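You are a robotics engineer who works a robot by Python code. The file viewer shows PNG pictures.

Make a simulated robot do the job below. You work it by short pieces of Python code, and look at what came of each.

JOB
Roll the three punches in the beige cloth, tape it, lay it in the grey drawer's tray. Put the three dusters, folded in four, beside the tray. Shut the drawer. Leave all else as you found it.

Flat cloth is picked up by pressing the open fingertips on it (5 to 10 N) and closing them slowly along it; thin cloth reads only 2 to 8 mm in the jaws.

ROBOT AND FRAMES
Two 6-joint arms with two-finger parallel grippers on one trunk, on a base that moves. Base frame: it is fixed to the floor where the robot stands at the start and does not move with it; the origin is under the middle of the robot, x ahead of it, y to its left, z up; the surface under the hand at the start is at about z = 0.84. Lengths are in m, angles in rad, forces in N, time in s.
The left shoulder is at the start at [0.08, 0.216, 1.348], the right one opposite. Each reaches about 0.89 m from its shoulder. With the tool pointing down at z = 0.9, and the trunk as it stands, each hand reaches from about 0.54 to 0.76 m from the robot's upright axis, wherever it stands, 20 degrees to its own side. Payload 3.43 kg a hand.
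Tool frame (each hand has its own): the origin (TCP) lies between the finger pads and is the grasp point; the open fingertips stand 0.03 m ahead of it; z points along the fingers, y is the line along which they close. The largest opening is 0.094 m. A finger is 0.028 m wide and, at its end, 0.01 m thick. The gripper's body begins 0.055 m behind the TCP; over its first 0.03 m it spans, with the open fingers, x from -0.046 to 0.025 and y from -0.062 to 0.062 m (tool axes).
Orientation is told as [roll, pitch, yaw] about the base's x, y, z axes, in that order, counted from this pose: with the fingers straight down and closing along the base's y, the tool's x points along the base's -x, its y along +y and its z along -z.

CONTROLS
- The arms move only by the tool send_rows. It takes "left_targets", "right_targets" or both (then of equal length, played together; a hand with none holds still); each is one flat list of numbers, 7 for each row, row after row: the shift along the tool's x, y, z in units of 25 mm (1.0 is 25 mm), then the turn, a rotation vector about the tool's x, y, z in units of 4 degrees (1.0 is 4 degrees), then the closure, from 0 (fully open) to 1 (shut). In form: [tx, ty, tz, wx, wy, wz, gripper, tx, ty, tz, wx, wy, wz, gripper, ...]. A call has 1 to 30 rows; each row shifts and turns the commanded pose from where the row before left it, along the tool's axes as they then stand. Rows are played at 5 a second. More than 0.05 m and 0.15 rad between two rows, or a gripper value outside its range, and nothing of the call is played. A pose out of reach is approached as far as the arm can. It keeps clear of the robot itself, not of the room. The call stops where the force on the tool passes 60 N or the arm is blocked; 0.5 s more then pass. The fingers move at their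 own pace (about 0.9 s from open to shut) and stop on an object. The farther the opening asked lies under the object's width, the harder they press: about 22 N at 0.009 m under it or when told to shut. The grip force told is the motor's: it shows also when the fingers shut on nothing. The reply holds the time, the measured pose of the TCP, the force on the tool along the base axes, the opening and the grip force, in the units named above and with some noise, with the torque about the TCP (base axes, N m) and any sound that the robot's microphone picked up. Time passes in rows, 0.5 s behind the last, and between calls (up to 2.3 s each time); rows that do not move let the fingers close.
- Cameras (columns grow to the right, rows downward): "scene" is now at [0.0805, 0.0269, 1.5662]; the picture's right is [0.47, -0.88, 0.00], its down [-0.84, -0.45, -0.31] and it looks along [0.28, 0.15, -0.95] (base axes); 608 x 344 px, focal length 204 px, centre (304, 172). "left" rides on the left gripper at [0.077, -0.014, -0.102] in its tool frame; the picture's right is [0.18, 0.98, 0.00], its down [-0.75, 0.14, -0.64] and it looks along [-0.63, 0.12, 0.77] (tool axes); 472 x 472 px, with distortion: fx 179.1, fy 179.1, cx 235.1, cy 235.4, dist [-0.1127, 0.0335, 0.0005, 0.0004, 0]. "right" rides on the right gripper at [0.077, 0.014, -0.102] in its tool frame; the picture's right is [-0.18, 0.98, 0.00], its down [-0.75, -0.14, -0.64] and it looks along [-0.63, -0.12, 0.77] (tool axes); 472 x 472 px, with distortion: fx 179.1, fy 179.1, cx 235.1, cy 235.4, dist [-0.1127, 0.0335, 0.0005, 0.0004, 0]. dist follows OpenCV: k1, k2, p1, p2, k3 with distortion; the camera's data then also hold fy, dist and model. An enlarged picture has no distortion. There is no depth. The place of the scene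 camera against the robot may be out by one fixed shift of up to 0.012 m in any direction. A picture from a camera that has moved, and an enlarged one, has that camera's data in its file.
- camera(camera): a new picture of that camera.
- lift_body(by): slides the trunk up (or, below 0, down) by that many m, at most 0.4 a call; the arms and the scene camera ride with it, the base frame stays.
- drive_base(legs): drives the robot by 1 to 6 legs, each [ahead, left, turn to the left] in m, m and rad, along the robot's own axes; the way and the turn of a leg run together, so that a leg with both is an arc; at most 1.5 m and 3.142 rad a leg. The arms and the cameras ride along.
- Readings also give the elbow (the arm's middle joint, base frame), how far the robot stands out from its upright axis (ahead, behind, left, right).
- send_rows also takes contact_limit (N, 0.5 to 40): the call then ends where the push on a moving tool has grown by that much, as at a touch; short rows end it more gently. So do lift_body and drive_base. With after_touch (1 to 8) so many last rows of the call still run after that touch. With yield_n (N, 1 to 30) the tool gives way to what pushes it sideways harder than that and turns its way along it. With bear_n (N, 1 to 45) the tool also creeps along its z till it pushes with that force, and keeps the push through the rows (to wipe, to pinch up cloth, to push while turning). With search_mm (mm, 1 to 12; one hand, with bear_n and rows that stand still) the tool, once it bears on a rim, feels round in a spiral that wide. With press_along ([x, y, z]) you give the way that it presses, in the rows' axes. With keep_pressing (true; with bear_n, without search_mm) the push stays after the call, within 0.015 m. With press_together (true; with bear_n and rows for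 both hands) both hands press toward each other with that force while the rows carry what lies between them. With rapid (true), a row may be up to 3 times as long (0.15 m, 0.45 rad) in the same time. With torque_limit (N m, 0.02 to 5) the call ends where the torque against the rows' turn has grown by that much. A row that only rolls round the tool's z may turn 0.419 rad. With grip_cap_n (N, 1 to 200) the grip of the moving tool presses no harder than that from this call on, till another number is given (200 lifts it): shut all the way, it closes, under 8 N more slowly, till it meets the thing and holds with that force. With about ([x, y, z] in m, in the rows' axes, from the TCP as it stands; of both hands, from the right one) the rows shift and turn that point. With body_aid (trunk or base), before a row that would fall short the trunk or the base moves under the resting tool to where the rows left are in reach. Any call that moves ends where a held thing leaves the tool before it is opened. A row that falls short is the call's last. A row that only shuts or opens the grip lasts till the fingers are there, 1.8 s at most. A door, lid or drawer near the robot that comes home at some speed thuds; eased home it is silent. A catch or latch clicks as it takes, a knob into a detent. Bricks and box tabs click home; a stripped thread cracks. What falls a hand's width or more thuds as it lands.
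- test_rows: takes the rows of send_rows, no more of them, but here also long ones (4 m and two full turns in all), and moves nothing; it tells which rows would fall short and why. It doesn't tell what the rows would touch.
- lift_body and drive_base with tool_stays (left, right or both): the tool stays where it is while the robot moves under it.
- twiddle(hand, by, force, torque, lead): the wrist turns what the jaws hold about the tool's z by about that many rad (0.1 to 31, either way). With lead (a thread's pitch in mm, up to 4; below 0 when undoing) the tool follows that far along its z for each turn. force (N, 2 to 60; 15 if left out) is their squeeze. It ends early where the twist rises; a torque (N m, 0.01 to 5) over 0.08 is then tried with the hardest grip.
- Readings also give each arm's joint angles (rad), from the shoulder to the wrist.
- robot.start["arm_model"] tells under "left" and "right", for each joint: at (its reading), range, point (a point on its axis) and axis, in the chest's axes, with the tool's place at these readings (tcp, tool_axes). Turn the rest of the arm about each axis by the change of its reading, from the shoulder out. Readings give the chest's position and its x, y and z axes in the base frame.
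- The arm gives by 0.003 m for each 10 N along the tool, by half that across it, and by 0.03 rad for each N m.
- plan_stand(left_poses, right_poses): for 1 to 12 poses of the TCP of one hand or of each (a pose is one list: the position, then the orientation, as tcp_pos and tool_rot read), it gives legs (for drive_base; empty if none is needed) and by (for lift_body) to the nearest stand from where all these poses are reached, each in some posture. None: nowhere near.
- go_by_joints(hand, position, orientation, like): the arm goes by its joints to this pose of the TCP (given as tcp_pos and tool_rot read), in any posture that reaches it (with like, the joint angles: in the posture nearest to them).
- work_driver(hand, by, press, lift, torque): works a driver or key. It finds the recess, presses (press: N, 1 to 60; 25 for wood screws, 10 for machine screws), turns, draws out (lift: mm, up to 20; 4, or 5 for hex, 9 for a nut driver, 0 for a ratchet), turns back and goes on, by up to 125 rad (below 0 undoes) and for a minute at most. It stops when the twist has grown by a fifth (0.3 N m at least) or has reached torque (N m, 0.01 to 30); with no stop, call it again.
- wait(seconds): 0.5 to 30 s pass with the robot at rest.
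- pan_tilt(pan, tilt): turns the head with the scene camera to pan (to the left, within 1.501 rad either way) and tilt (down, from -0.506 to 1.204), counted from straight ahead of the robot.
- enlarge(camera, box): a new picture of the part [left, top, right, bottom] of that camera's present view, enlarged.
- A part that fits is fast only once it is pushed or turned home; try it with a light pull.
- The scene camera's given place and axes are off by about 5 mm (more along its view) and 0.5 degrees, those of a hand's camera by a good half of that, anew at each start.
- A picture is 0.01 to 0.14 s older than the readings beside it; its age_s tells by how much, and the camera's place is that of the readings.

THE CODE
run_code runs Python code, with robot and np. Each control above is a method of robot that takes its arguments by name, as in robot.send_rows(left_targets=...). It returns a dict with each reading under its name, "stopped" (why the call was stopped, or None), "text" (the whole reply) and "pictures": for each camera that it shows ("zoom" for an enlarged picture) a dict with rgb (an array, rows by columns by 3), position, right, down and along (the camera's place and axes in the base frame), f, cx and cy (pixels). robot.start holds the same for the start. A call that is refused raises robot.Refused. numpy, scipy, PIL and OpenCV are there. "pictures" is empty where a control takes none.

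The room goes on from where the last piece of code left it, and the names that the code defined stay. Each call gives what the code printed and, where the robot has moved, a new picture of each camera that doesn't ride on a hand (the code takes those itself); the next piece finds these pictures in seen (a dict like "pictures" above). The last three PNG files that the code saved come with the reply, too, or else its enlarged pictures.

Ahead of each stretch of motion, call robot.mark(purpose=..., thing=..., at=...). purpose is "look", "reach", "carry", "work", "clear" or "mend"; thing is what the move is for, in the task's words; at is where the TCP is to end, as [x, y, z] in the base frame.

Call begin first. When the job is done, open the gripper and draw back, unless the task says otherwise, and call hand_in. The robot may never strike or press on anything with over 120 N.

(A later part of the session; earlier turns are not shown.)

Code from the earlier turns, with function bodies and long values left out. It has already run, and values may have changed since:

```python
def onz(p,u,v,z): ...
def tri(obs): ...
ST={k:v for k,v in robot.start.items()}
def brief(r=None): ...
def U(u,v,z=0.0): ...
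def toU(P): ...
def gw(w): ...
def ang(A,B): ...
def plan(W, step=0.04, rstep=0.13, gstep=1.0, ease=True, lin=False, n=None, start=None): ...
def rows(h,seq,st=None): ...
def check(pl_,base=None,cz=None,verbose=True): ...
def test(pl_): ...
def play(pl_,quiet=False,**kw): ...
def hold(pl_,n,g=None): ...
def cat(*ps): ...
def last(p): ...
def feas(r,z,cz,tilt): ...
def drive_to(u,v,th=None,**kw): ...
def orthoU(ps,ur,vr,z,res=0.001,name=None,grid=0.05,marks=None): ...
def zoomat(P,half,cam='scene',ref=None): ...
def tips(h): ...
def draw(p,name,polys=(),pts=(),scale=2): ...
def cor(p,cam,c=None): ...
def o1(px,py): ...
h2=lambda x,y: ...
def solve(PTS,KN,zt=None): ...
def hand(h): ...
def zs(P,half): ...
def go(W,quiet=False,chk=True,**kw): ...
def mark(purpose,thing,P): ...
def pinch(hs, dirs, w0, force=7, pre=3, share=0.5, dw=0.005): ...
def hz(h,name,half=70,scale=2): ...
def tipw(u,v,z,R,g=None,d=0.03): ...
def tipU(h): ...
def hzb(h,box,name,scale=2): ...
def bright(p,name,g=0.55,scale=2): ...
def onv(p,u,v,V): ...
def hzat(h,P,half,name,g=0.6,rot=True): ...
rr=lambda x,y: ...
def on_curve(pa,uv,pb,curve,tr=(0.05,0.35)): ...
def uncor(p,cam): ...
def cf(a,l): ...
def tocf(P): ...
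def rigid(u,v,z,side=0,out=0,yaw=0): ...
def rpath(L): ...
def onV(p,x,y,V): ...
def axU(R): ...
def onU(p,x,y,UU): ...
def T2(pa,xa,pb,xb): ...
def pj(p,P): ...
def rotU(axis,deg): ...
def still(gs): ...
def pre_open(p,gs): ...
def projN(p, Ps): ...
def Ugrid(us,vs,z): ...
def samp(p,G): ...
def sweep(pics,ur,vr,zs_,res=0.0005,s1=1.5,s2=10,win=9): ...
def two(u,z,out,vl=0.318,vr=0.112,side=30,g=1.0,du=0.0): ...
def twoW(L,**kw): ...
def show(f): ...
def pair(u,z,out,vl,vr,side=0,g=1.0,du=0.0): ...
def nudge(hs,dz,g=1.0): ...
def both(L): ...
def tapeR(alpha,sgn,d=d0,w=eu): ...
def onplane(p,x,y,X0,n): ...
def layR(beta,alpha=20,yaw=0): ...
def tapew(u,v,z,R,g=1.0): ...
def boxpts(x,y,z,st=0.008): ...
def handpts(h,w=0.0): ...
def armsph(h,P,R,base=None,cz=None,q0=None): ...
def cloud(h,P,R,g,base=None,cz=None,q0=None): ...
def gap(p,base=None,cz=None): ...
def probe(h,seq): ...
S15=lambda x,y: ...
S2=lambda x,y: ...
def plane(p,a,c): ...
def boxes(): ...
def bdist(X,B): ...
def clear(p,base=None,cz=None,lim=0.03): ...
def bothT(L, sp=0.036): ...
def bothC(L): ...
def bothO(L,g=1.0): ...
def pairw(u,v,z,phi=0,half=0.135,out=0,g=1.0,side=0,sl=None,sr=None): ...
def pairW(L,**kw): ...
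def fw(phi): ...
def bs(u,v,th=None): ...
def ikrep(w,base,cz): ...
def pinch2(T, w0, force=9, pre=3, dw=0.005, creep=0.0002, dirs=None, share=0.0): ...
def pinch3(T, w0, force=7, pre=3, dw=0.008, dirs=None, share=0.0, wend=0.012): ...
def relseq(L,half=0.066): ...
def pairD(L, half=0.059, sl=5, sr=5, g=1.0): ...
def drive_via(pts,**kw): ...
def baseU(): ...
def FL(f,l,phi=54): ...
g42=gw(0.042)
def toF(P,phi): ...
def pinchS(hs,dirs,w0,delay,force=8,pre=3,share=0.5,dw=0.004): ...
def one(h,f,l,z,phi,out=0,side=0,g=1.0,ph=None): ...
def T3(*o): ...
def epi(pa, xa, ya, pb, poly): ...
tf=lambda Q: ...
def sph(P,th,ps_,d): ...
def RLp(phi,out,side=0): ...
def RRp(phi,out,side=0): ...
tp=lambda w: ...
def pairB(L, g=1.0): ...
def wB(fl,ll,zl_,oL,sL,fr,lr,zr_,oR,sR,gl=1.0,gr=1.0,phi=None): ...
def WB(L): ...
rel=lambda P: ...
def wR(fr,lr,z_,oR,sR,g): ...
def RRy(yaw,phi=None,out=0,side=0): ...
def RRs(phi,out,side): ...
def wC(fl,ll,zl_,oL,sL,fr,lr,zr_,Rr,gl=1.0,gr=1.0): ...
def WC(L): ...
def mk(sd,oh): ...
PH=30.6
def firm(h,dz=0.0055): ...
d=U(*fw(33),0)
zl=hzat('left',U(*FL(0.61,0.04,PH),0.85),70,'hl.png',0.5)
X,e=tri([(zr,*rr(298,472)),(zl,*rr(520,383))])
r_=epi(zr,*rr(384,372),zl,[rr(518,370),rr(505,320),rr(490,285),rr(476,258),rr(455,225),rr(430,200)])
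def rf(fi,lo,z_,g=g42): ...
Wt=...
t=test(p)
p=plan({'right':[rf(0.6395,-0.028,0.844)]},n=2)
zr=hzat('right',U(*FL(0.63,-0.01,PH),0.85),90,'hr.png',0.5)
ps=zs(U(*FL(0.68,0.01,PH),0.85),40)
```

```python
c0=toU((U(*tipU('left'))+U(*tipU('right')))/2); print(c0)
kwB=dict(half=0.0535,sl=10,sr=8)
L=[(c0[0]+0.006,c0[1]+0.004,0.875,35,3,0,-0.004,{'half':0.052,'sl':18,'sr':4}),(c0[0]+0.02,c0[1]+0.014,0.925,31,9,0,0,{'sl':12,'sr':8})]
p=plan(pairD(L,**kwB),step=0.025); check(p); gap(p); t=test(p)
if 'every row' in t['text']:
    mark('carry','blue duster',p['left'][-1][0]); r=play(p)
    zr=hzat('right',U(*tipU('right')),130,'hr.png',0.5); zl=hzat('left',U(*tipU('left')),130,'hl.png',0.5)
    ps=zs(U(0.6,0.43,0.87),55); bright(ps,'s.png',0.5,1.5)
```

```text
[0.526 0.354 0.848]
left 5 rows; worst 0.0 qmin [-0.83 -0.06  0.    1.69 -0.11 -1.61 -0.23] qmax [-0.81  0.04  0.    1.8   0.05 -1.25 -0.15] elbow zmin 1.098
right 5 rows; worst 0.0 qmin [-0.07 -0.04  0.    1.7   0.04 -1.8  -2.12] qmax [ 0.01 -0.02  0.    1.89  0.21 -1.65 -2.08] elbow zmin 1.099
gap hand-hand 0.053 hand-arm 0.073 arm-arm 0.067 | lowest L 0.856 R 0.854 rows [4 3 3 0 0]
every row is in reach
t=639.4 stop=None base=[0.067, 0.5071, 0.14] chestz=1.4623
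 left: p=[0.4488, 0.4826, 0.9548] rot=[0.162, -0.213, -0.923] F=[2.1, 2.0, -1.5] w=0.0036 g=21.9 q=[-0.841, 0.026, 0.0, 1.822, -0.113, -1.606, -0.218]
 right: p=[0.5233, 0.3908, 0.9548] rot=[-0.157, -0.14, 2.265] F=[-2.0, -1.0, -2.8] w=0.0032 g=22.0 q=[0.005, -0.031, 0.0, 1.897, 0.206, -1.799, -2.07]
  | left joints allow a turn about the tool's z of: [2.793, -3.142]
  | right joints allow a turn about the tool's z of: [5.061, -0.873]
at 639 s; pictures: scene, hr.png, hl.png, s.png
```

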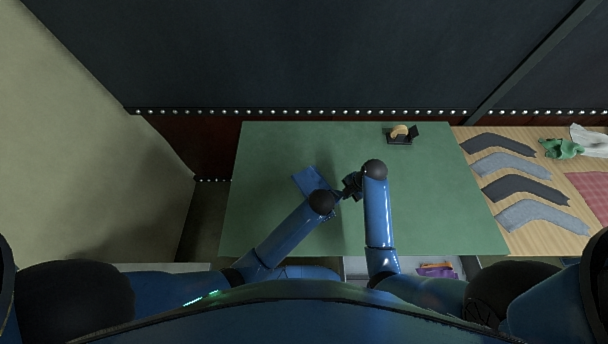

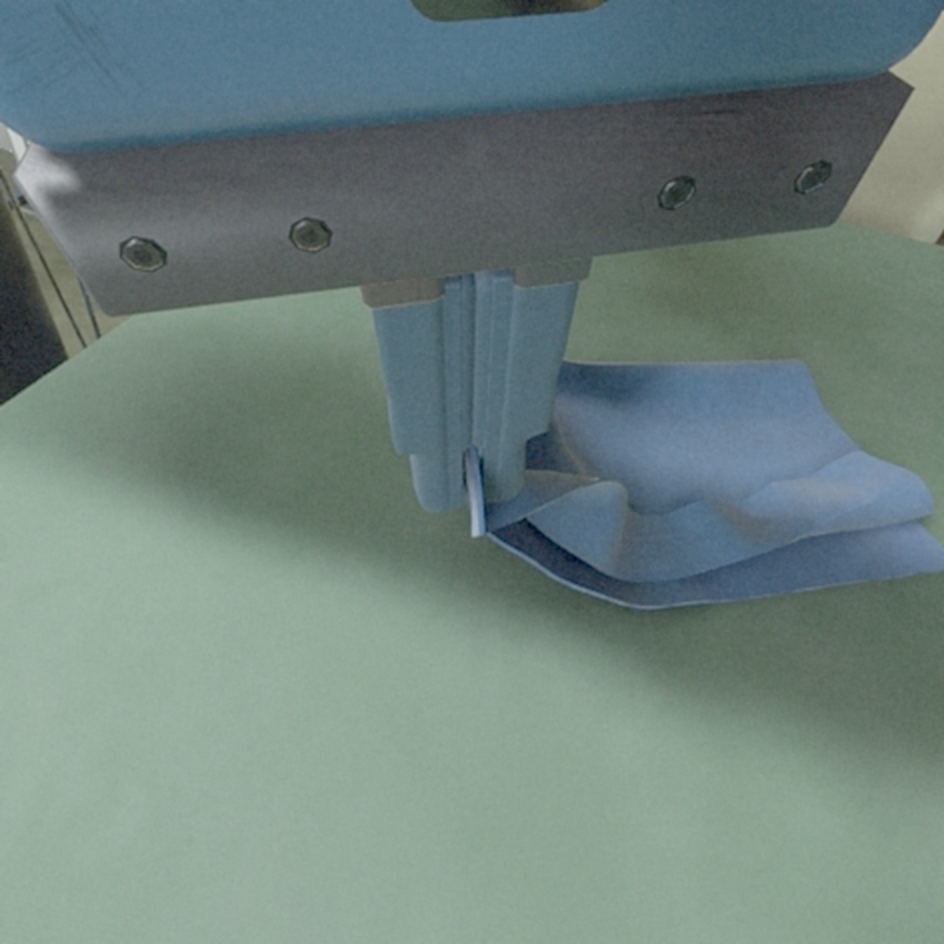

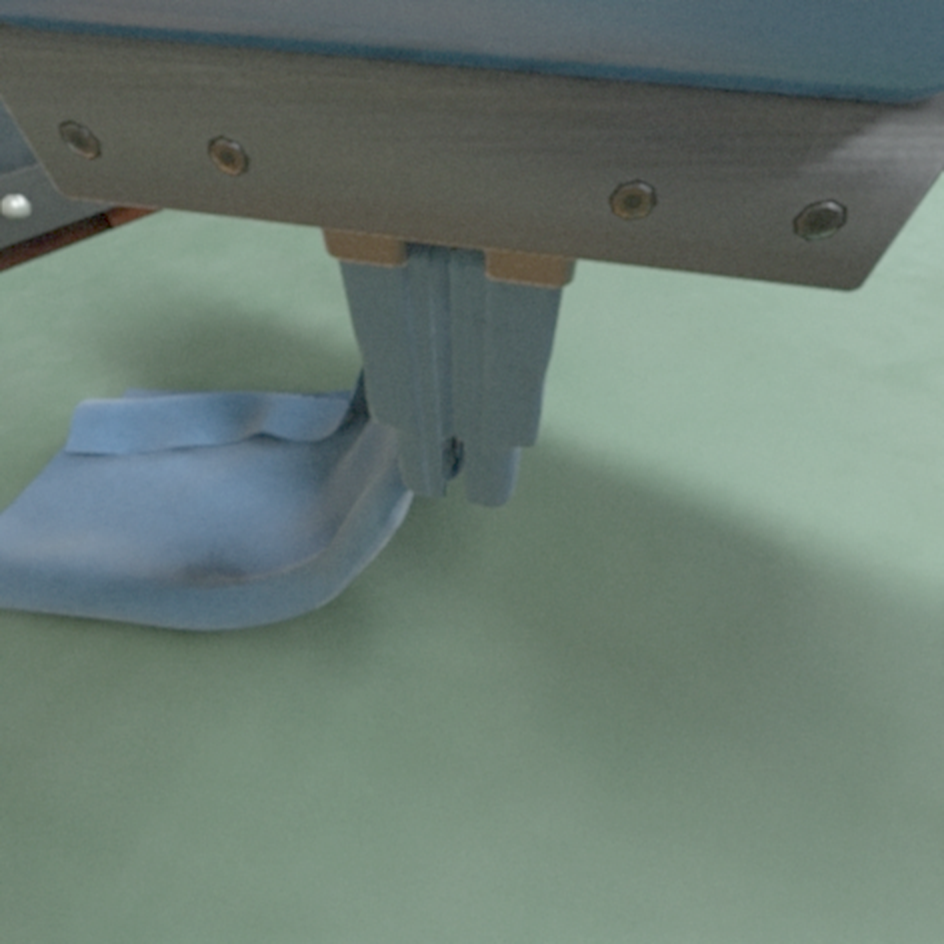

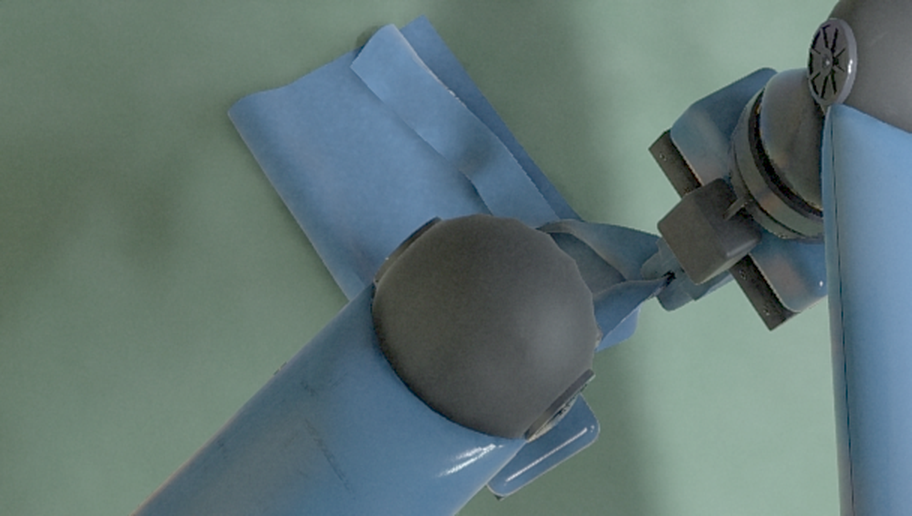

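```python
kwB=dict(half=0.0545,sl=8,sr=8)
L=[(0.585,0.40,1.03,17,21,0,0,{'sl':10}),(0.62,0.44,1.125,0,33,0,0)]
p=plan(pairD(L,**kwB),step=0.032); check(p); gap(p); t=test(p)
if 'every row' in t['text']:
    mark('carry','blue duster',p['left'][-1][0]); r=play(p)
    zr=hzat('right',U(0.62,0.39,1.0),100,'hr.png',0.5); zl=hzat('left',U(0.62,0.49,1.0),100,'hl.png',0.5)
    ps=zs(U(0.63,0.44,1.0),55); bright(ps,'s.png',0.6,1.5)
```

```text
left 9 rows; worst 0.0 qmin [-0.83  0.04  0.    1.84 -0.23 -1.83 -1.14] qmax [-0.58  0.16  0.    2.25 -0.13 -1.63 -0.28] elbow zmin 1.102
right 9 rows; worst 0.0 qmin [-0.26 -0.02  0.    1.93 -0.01 -1.85 -2.03] qmax [ 0.01  0.05  0.    2.39  0.24 -1.81 -1.35] elbow zmin 1.099
gap hand-hand 0.047 hand-arm 0.070 arm-arm 0.071 | lowest L 0.935 R 0.936 rows [8 8 0 0 0]
every row is in reach
t=641.7 stop=None base=[0.067, 0.5071, 0.14] chestz=1.4623
 left: p=[0.5318, 0.5745, 1.1496] rot=[0.581, -0.12, -1.518] F=[2.2, 3.2, -1.5] w=0.0036 g=21.8 q=[-0.583, 0.147, 0.0, 2.26, -0.182, -1.834, -1.134]
 right: p=[0.5452, 0.4601, 1.1511] rot=[-0.588, -0.115, 1.791] F=[-0.7, 0.8, -3.5] w=0.0032 g=21.8 q=[-0.271, 0.035, 0.0, 2.407, -0.01, -1.845, -1.356]
  | left joints allow a turn about the tool's z of: [1.745, -4.014]
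  | right joints allow a turn about the tool's z of: [4.363, -1.571]
at 643 s; pictures: scene, hr.png, hl.png, s.png
```

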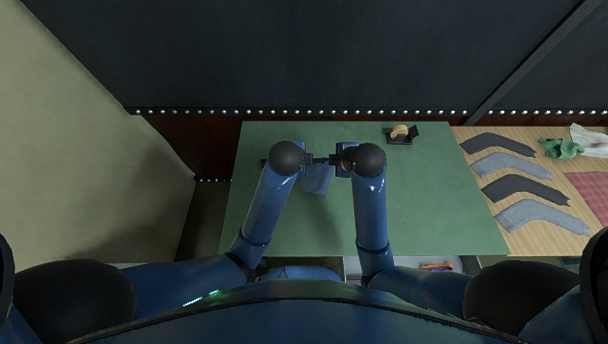

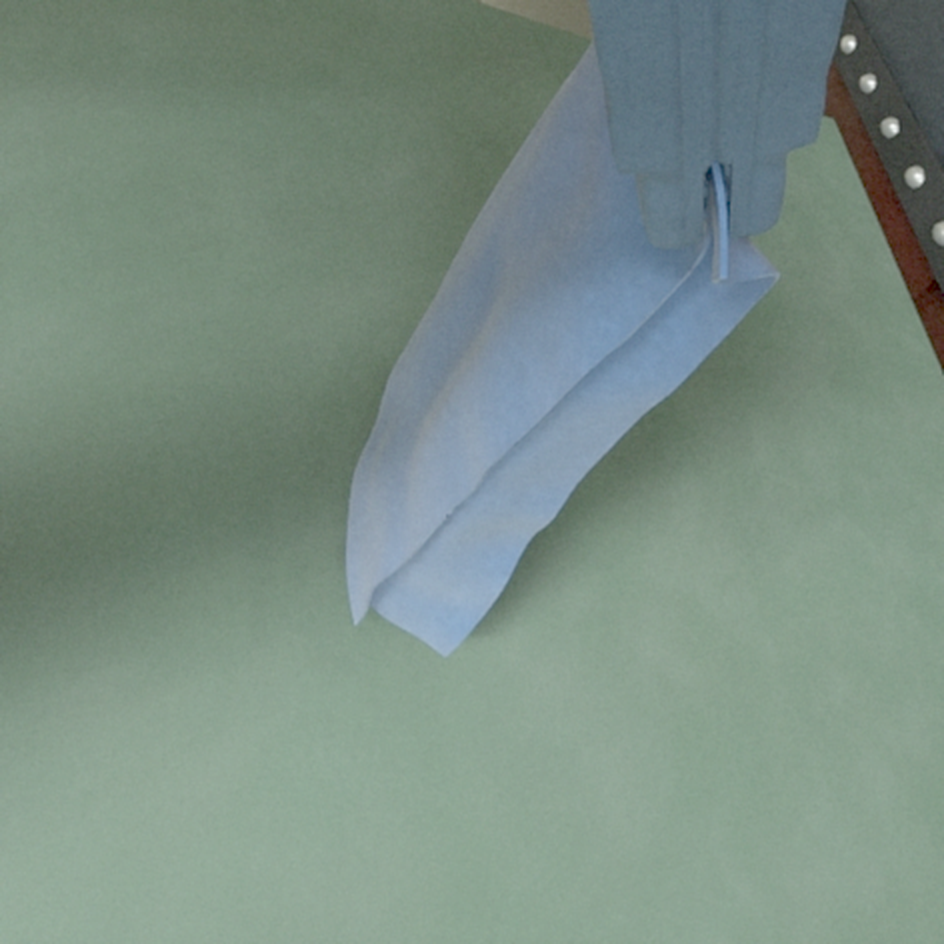

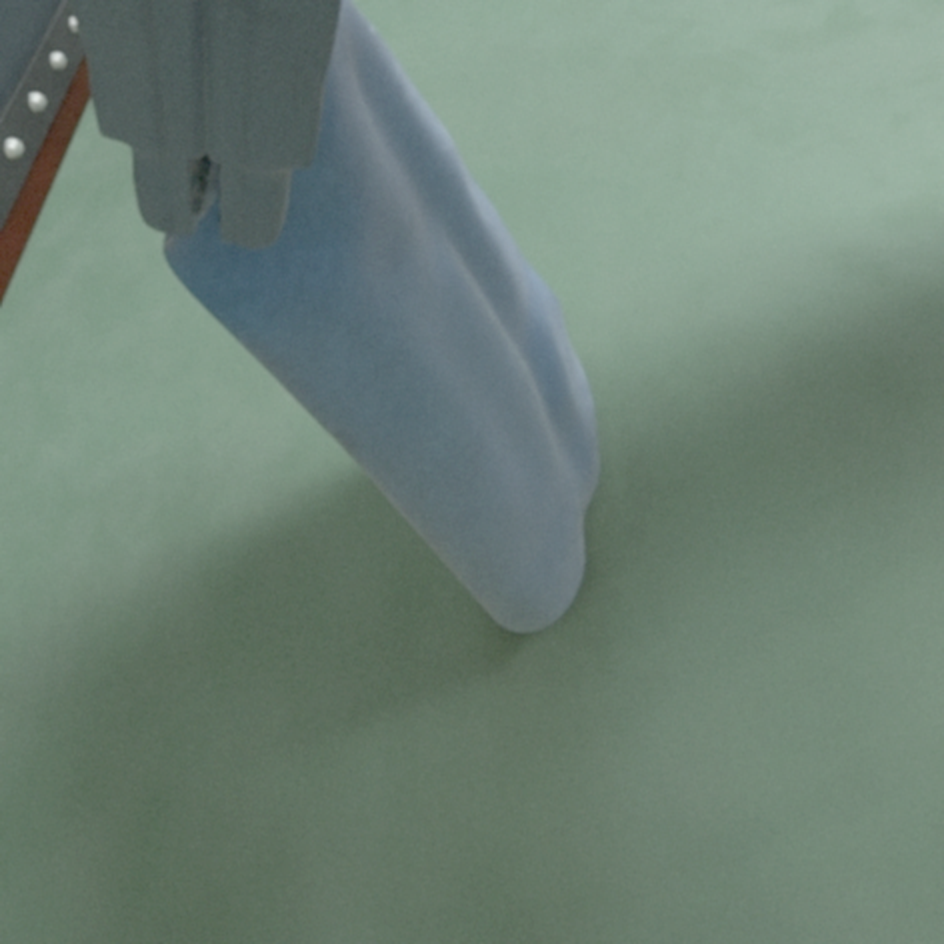

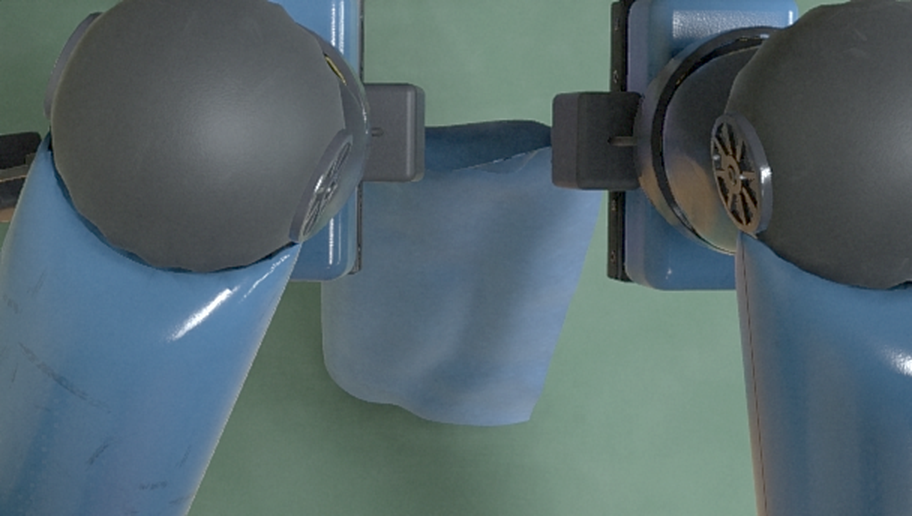

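```python
mark('carry','blue duster',U(0.32,-0.06,1.15))
r=drive_via([(-0.005,0.41),(-0.168,-0.06)]); brief(r); print(baseU(),tipU('left'),tipU('right'))
pl=hand('left'); pr=hand('right'); bright(pl,'hl.png',0.6); bright(pr,'hr.png',0.6)
ps=zs(U(0.28,-0.11,0.78),60); bright(ps,'s.png',0.6,1.5)
```

```text
t=645.9 stop=stopped in leg 1: the robot was blocked (trunk on something outside, right, 0.78 m up); the commanded pose is now the measured one base=[-0.0077, 0.4449, 0.135] chestz=1.4623
 left: p=[0.4532, 0.5104, 1.1501] rot=[0.583, -0.115, -1.52] F=[1.9, 2.5, -0.7] w=0.0036 g=22.1 q=[-0.586, 0.148, 0.0, 2.257, -0.188, -1.834, -1.134]
 right: p=[0.4648, 0.3957, 1.1499] rot=[-0.588, -0.115, 1.78] F=[-3.4, 1.3, -1.8] w=0.0032 g=22.3 q=[-0.272, 0.03, 0.0, 2.409, -0.016, -1.841, -1.349]
  | the trunk leant on something, up to 168 N
  | stops so far: 1
  | stopped in leg 1: the robot was blocked (trunk on something outside, right, 0.78 m up); the commanded pose is now the measured one
[0.052 0.442] [0.534 0.441 1.125] [0.53  0.334 1.125]
at 647 s; pictures: scene, hl.png, hr.png, s.png
```

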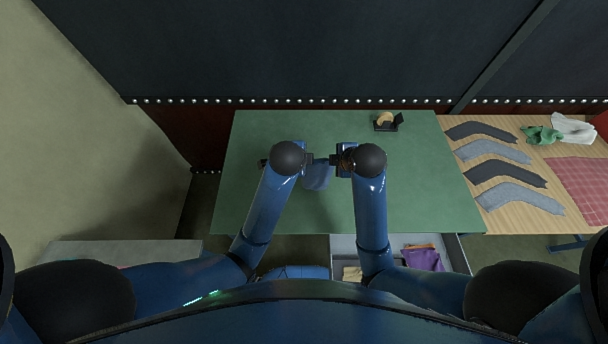

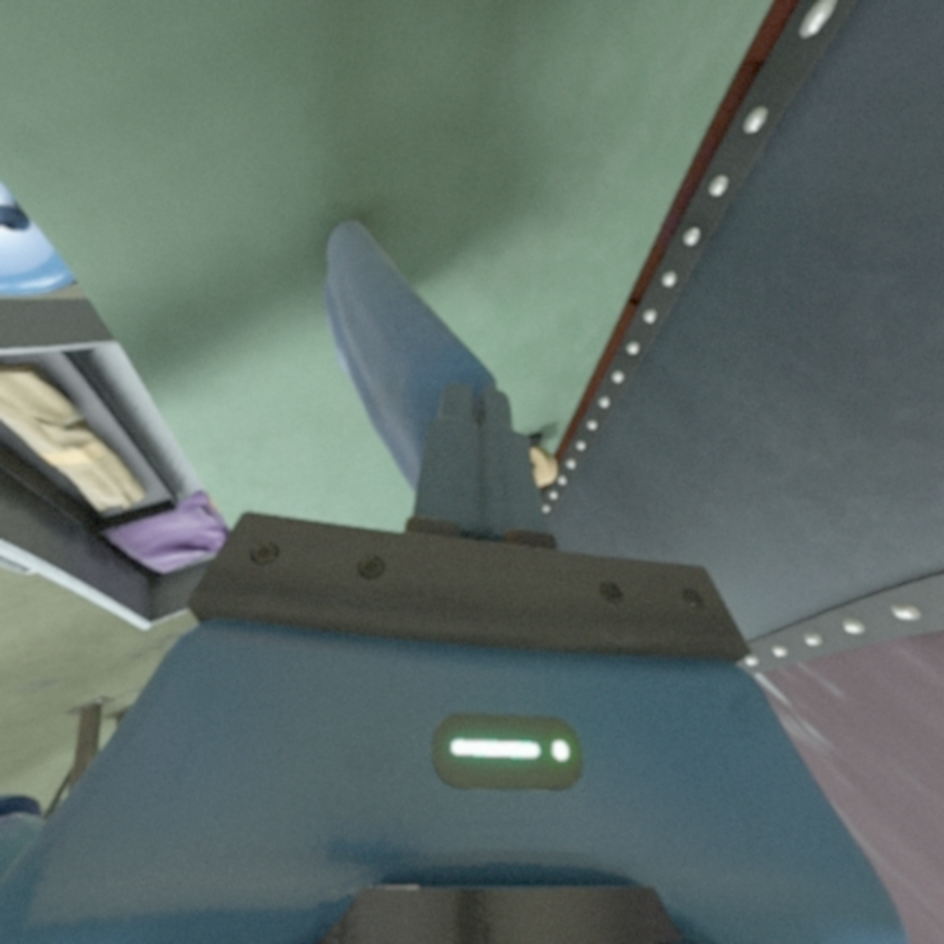

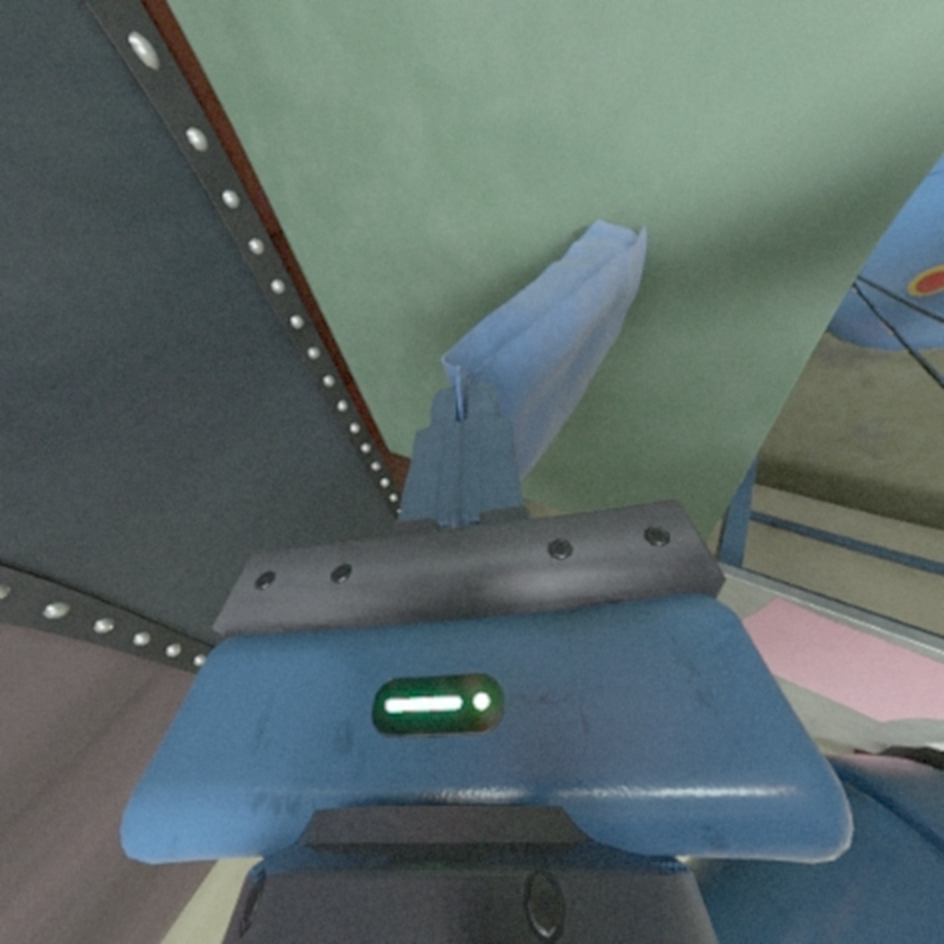

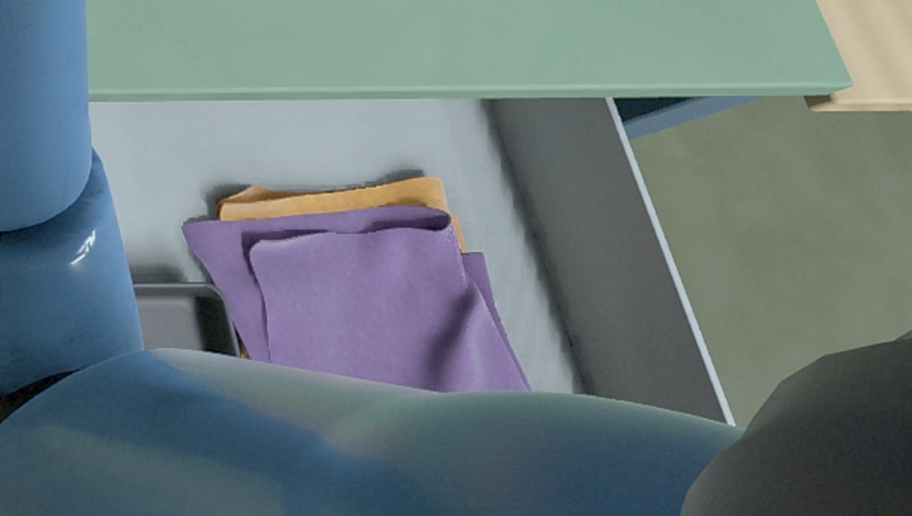

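```python
print(r['text'])
print('tray corner',toU(onz(ps,*S15(215,285),0.714)),'table corner',toU(onz(ps,*S15(851,84),0.84)),'right wall top',toU(onz(ps,*S15(610,98),0.78)),toU(onz(ps,*S15(733,424),0.78)))
print('front right top',toU(onz(pl,*h2(148,627),0.80)))
z=cor(robot.enlarge(camera='left',box=[0,130,200,330])['pictures']['zoom'],'left'); bright(z,'hl.png',0.6)
z2=cor(robot.enlarge(camera='right',box=[330,60,472,202])['pictures']['zoom'],'right'); bright(z2,'hr.png',0.6)
ps2=zs(U(0.28,0.2,0.72),60); bright(ps2,'s.png',0.6,1.5)
```

```text
t: 645.9
left_tcp_pos: [0.4532, 0.5104, 1.1501]
left_tool_rot: [0.583, -0.115, -1.52]
left_force: [1.9, 2.5, -0.7]
left_moment: [-0.26, 0.23, -0.28]
left_width: 0.0036
left_gripper_force: 22.1
left_joint angles: [-0.586, 0.148, 0.0, 2.257, -0.188, -1.834, -1.134]
left_elbow: [0.124, 0.631, 1.11]
right_tcp_pos: [0.4648, 0.3957, 1.1499]
right_tool_rot: [-0.588, -0.115, 1.78]
right_force: [-3.4, 1.3, -1.8]
right_moment: [-0.07, -0.7, -0.39]
right_width: 0.0032
right_gripper_force: 22.3
right_joint angles: [-0.272, 0.03, 0.0, 2.409, -0.016, -1.841, -1.349]
right_elbow: [0.143, 0.262, 1.101]
the trunk leant on something, up to 168 N
trunk travel left (down, up): [-0.794, 0.046]
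robot x, y, heading: [-0.0077, 0.4449, 0.135]
stands out: [0.49, 0.4, 0.34, 0.35]
chest position: [-0.0087, 0.4452, 1.4623]
chest axes: [[0.9912, 0.1323, 0.0003], [-0.1323, 0.9912, 0.0005], [-0.0002, -0.0005, 1.0]]
head pan, tilt: [0.0, 1.051]
stops so far: 1
stopped in leg 1: the robot was blocked (trunk on something outside, right, 0.78 m up); the commanded pose is now the measured one
tray corner [ 0.284 -0.015  0.714] table corner [ 0.37  -0.329  0.84 ] right wall top [ 0.377 -0.239  0.78 ] [ 0.208 -0.241  0.78 ]
front right top [ 0.153 -0.206  0.8  ]
at 651 s; pictures: hl.png, hr.png, s.png
```

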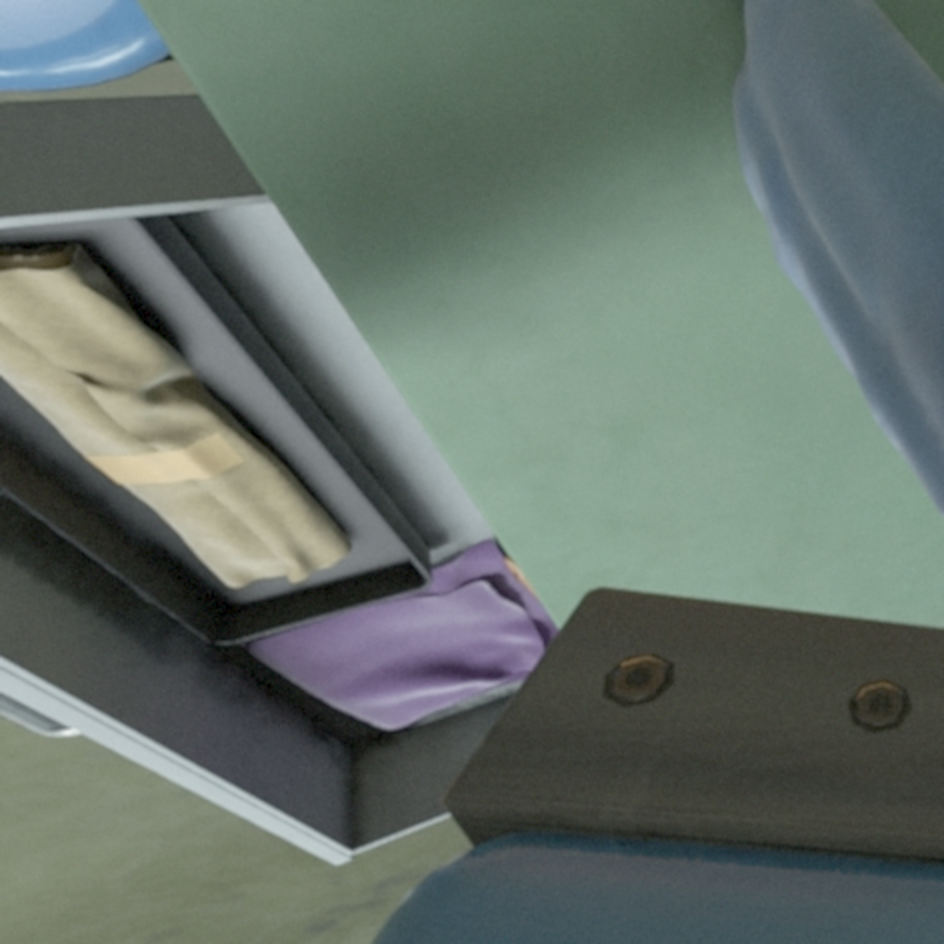

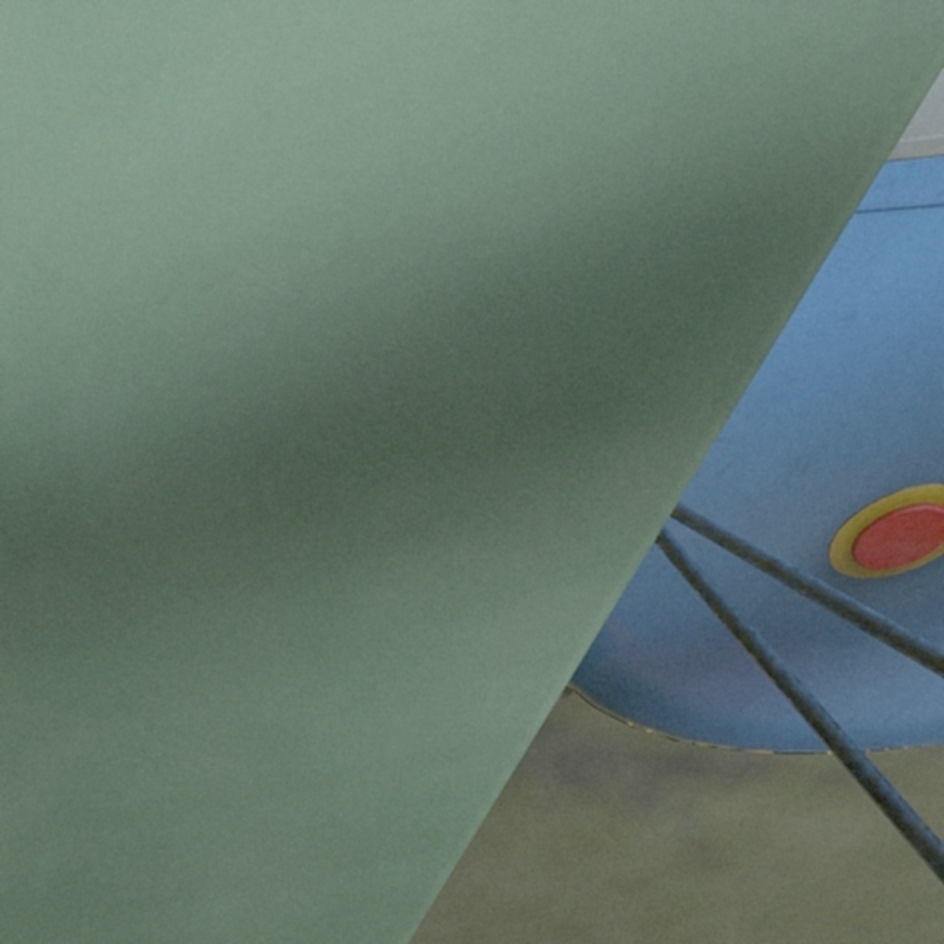

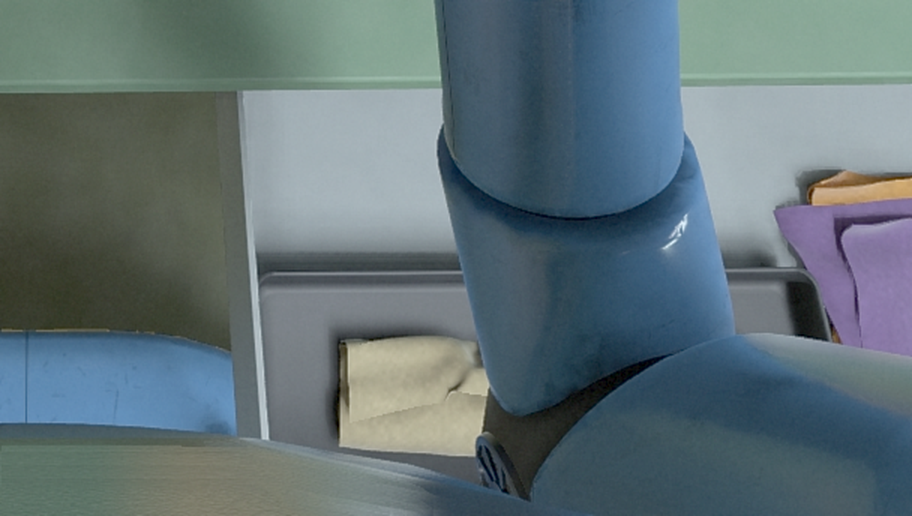

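```python
print(baseU())
print(tipU('left'),tipU('right'))
r=robot.camera(camera='scene')
from PIL import Image
im=Image.fromarray(r['pictures']['scene']['rgb']).resize((1216,688)); im.save('s.png')
```

```text
[0.052 0.442]
[0.534 0.441 1.125] [0.53  0.334 1.125]
at 651 s; pictures: s.png
```

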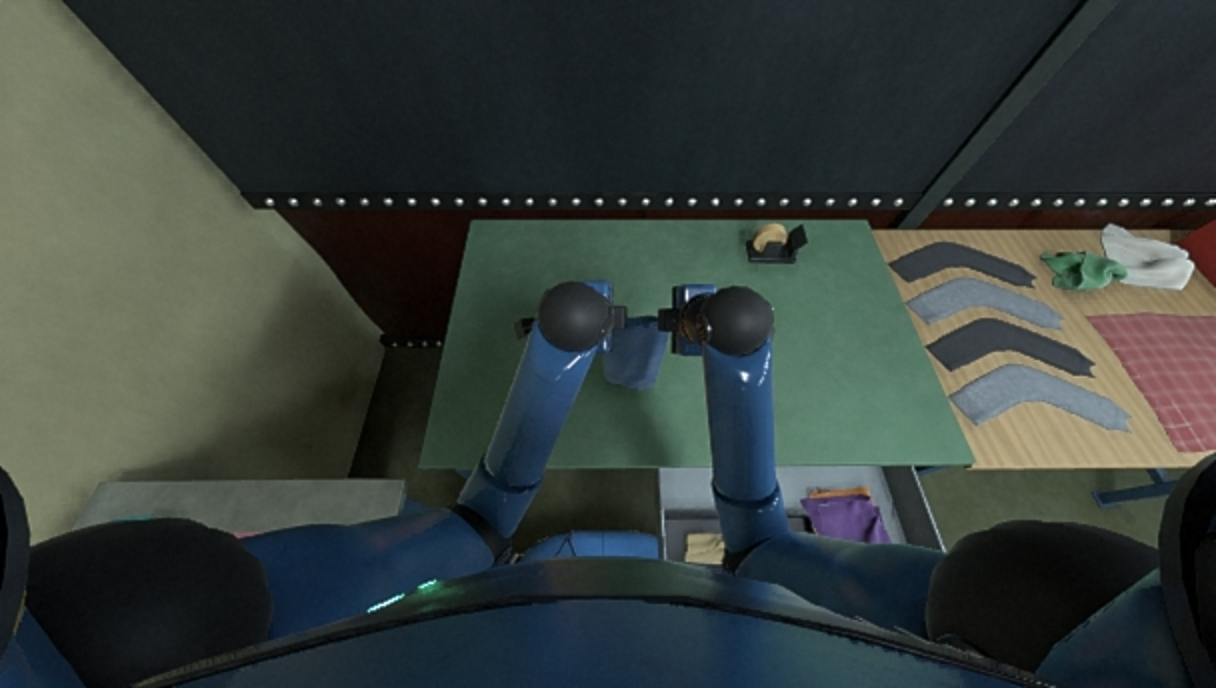

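```python
print({k:v for k,v in ST.items() if 'out' in k or 'stand' in k})
mark('carry','blue duster',U(0.312,-0.115,1.125))
r=drive_via([(-0.08,0.46),(-0.168,-0.06)])
print(r['text'][:1500]); print(baseU(),tipU('left'),tipU('right'))
ps=zs(U(0.28,-0.08,0.75),60); bright(ps,'a.png',0.7,1.5)
pl=hand('left'); bright(pl,'b.png',0.6,2); pr=hand('right'); bright(pr,'c.png',0.6,2)
```

```text
{'stands out': [0.49, 0.4, 0.34, 0.35], "right joints allow a turn about the tool's z of": [4.363, -1.571], "left joints allow a turn about the tool's z of": [1.745, -4.014]}
t: 655.5
left_tcp_pos: [0.3008, -0.0128, 1.1498]
left_tool_rot: [0.581, -0.117, -1.525]
left_force: [1.8, 2.6, -0.9]
left_moment: [-0.27, 0.33, -0.25]
left_width: 0.0036
left_gripper_force: 22.2
left_joint angles: [-0.586, 0.15, 0.0, 2.257, -0.188, -1.834, -1.134]
left_elbow: [-0.028, 0.107, 1.11]
right_tcp_pos: [0.3119, -0.1275, 1.1498]
right_tool_rot: [-0.586, -0.114, 1.775]
right_force: [-3.2, 1.2, 0.4]
right_moment: [-0.13, -0.61, -0.36]
right_width: 0.0032
right_gripper_force: 22.0
right_joint angles: [-0.272, 0.03, 0.0, 2.409, -0.016, -1.841, -1.349]
right_elbow: [-0.01, -0.262, 1.101]
trunk travel left (down, up): [-0.794, 0.046]
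robot x, y, heading: [-0.1623, -0.0807, 0.132]
stands out: [0.49, 0.4, 0.32, 0.33]
chest position: [-0.1613, -0.0753, 1.4623]
chest axes: [[0.9918, 0.1279, -0.0002], [-0.1279, 0.9918, -0.0014], [0.0, 0.0014, 1.0]]
head pan, tilt: [0.0, 1.051]
stops so far: 1
[-0.172 -0.058] [ 0.312 -0.058  1.125] [ 0.308 -0.164  1.125]
at 657 s; pictures: scene, a.png, b.png, c.png
```

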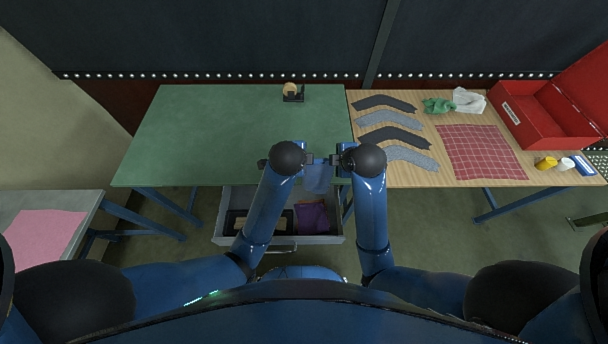

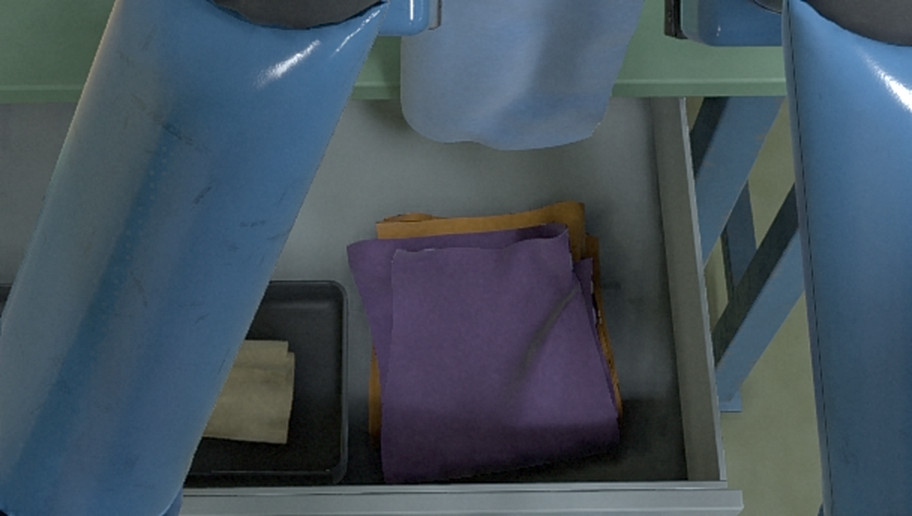

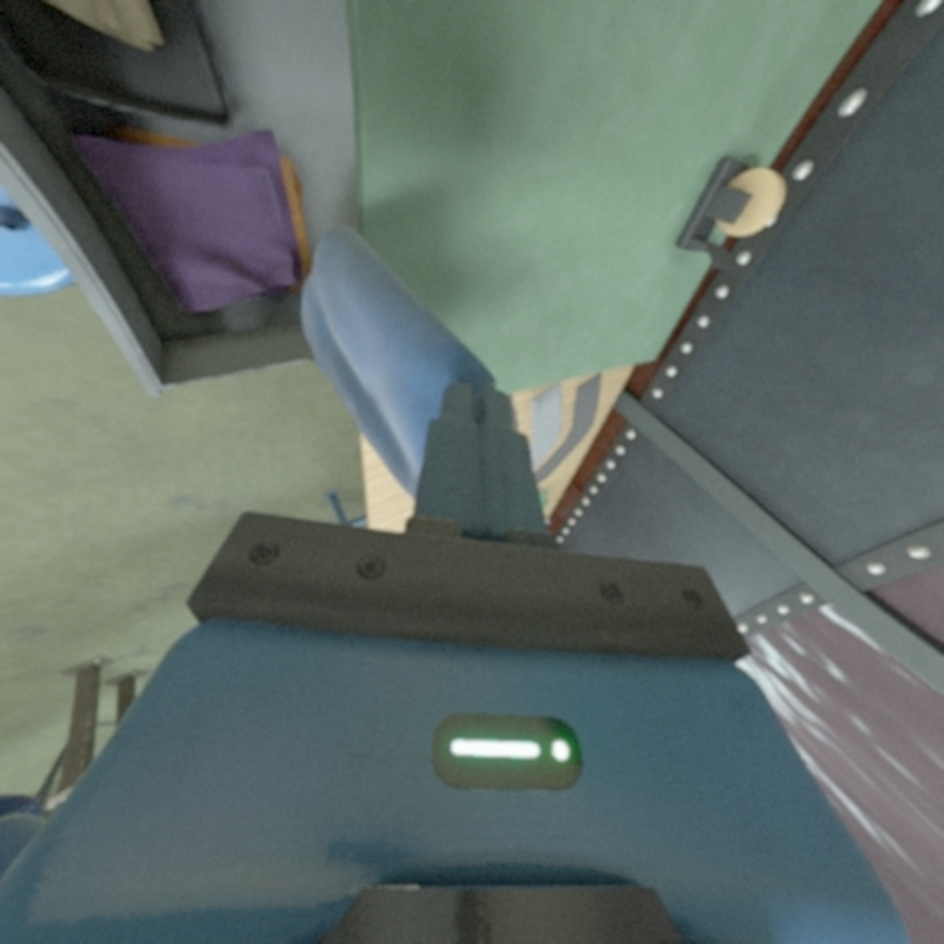

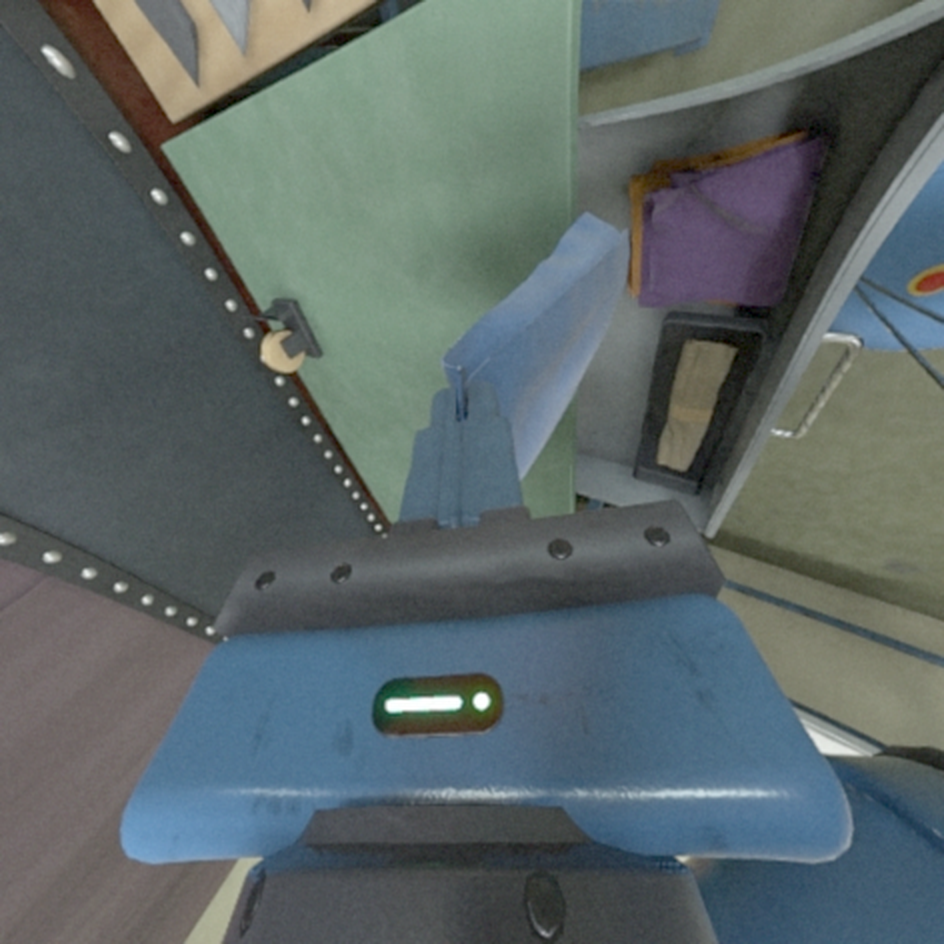

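```python
print(np.asarray(ps['rgb']).shape)
zl=hzat('left',U(0.27,-0.11,0.75),90,'b.png',0.6,False)
zr=hzat('right',U(0.25,-0.09,0.75),100,'c.png',0.6,False)
print(np.asarray(zl['rgb']).shape)
```

```text
(344, 608, 3)
(472, 472, 3)
at 658 s; pictures: b.png, c.png
```

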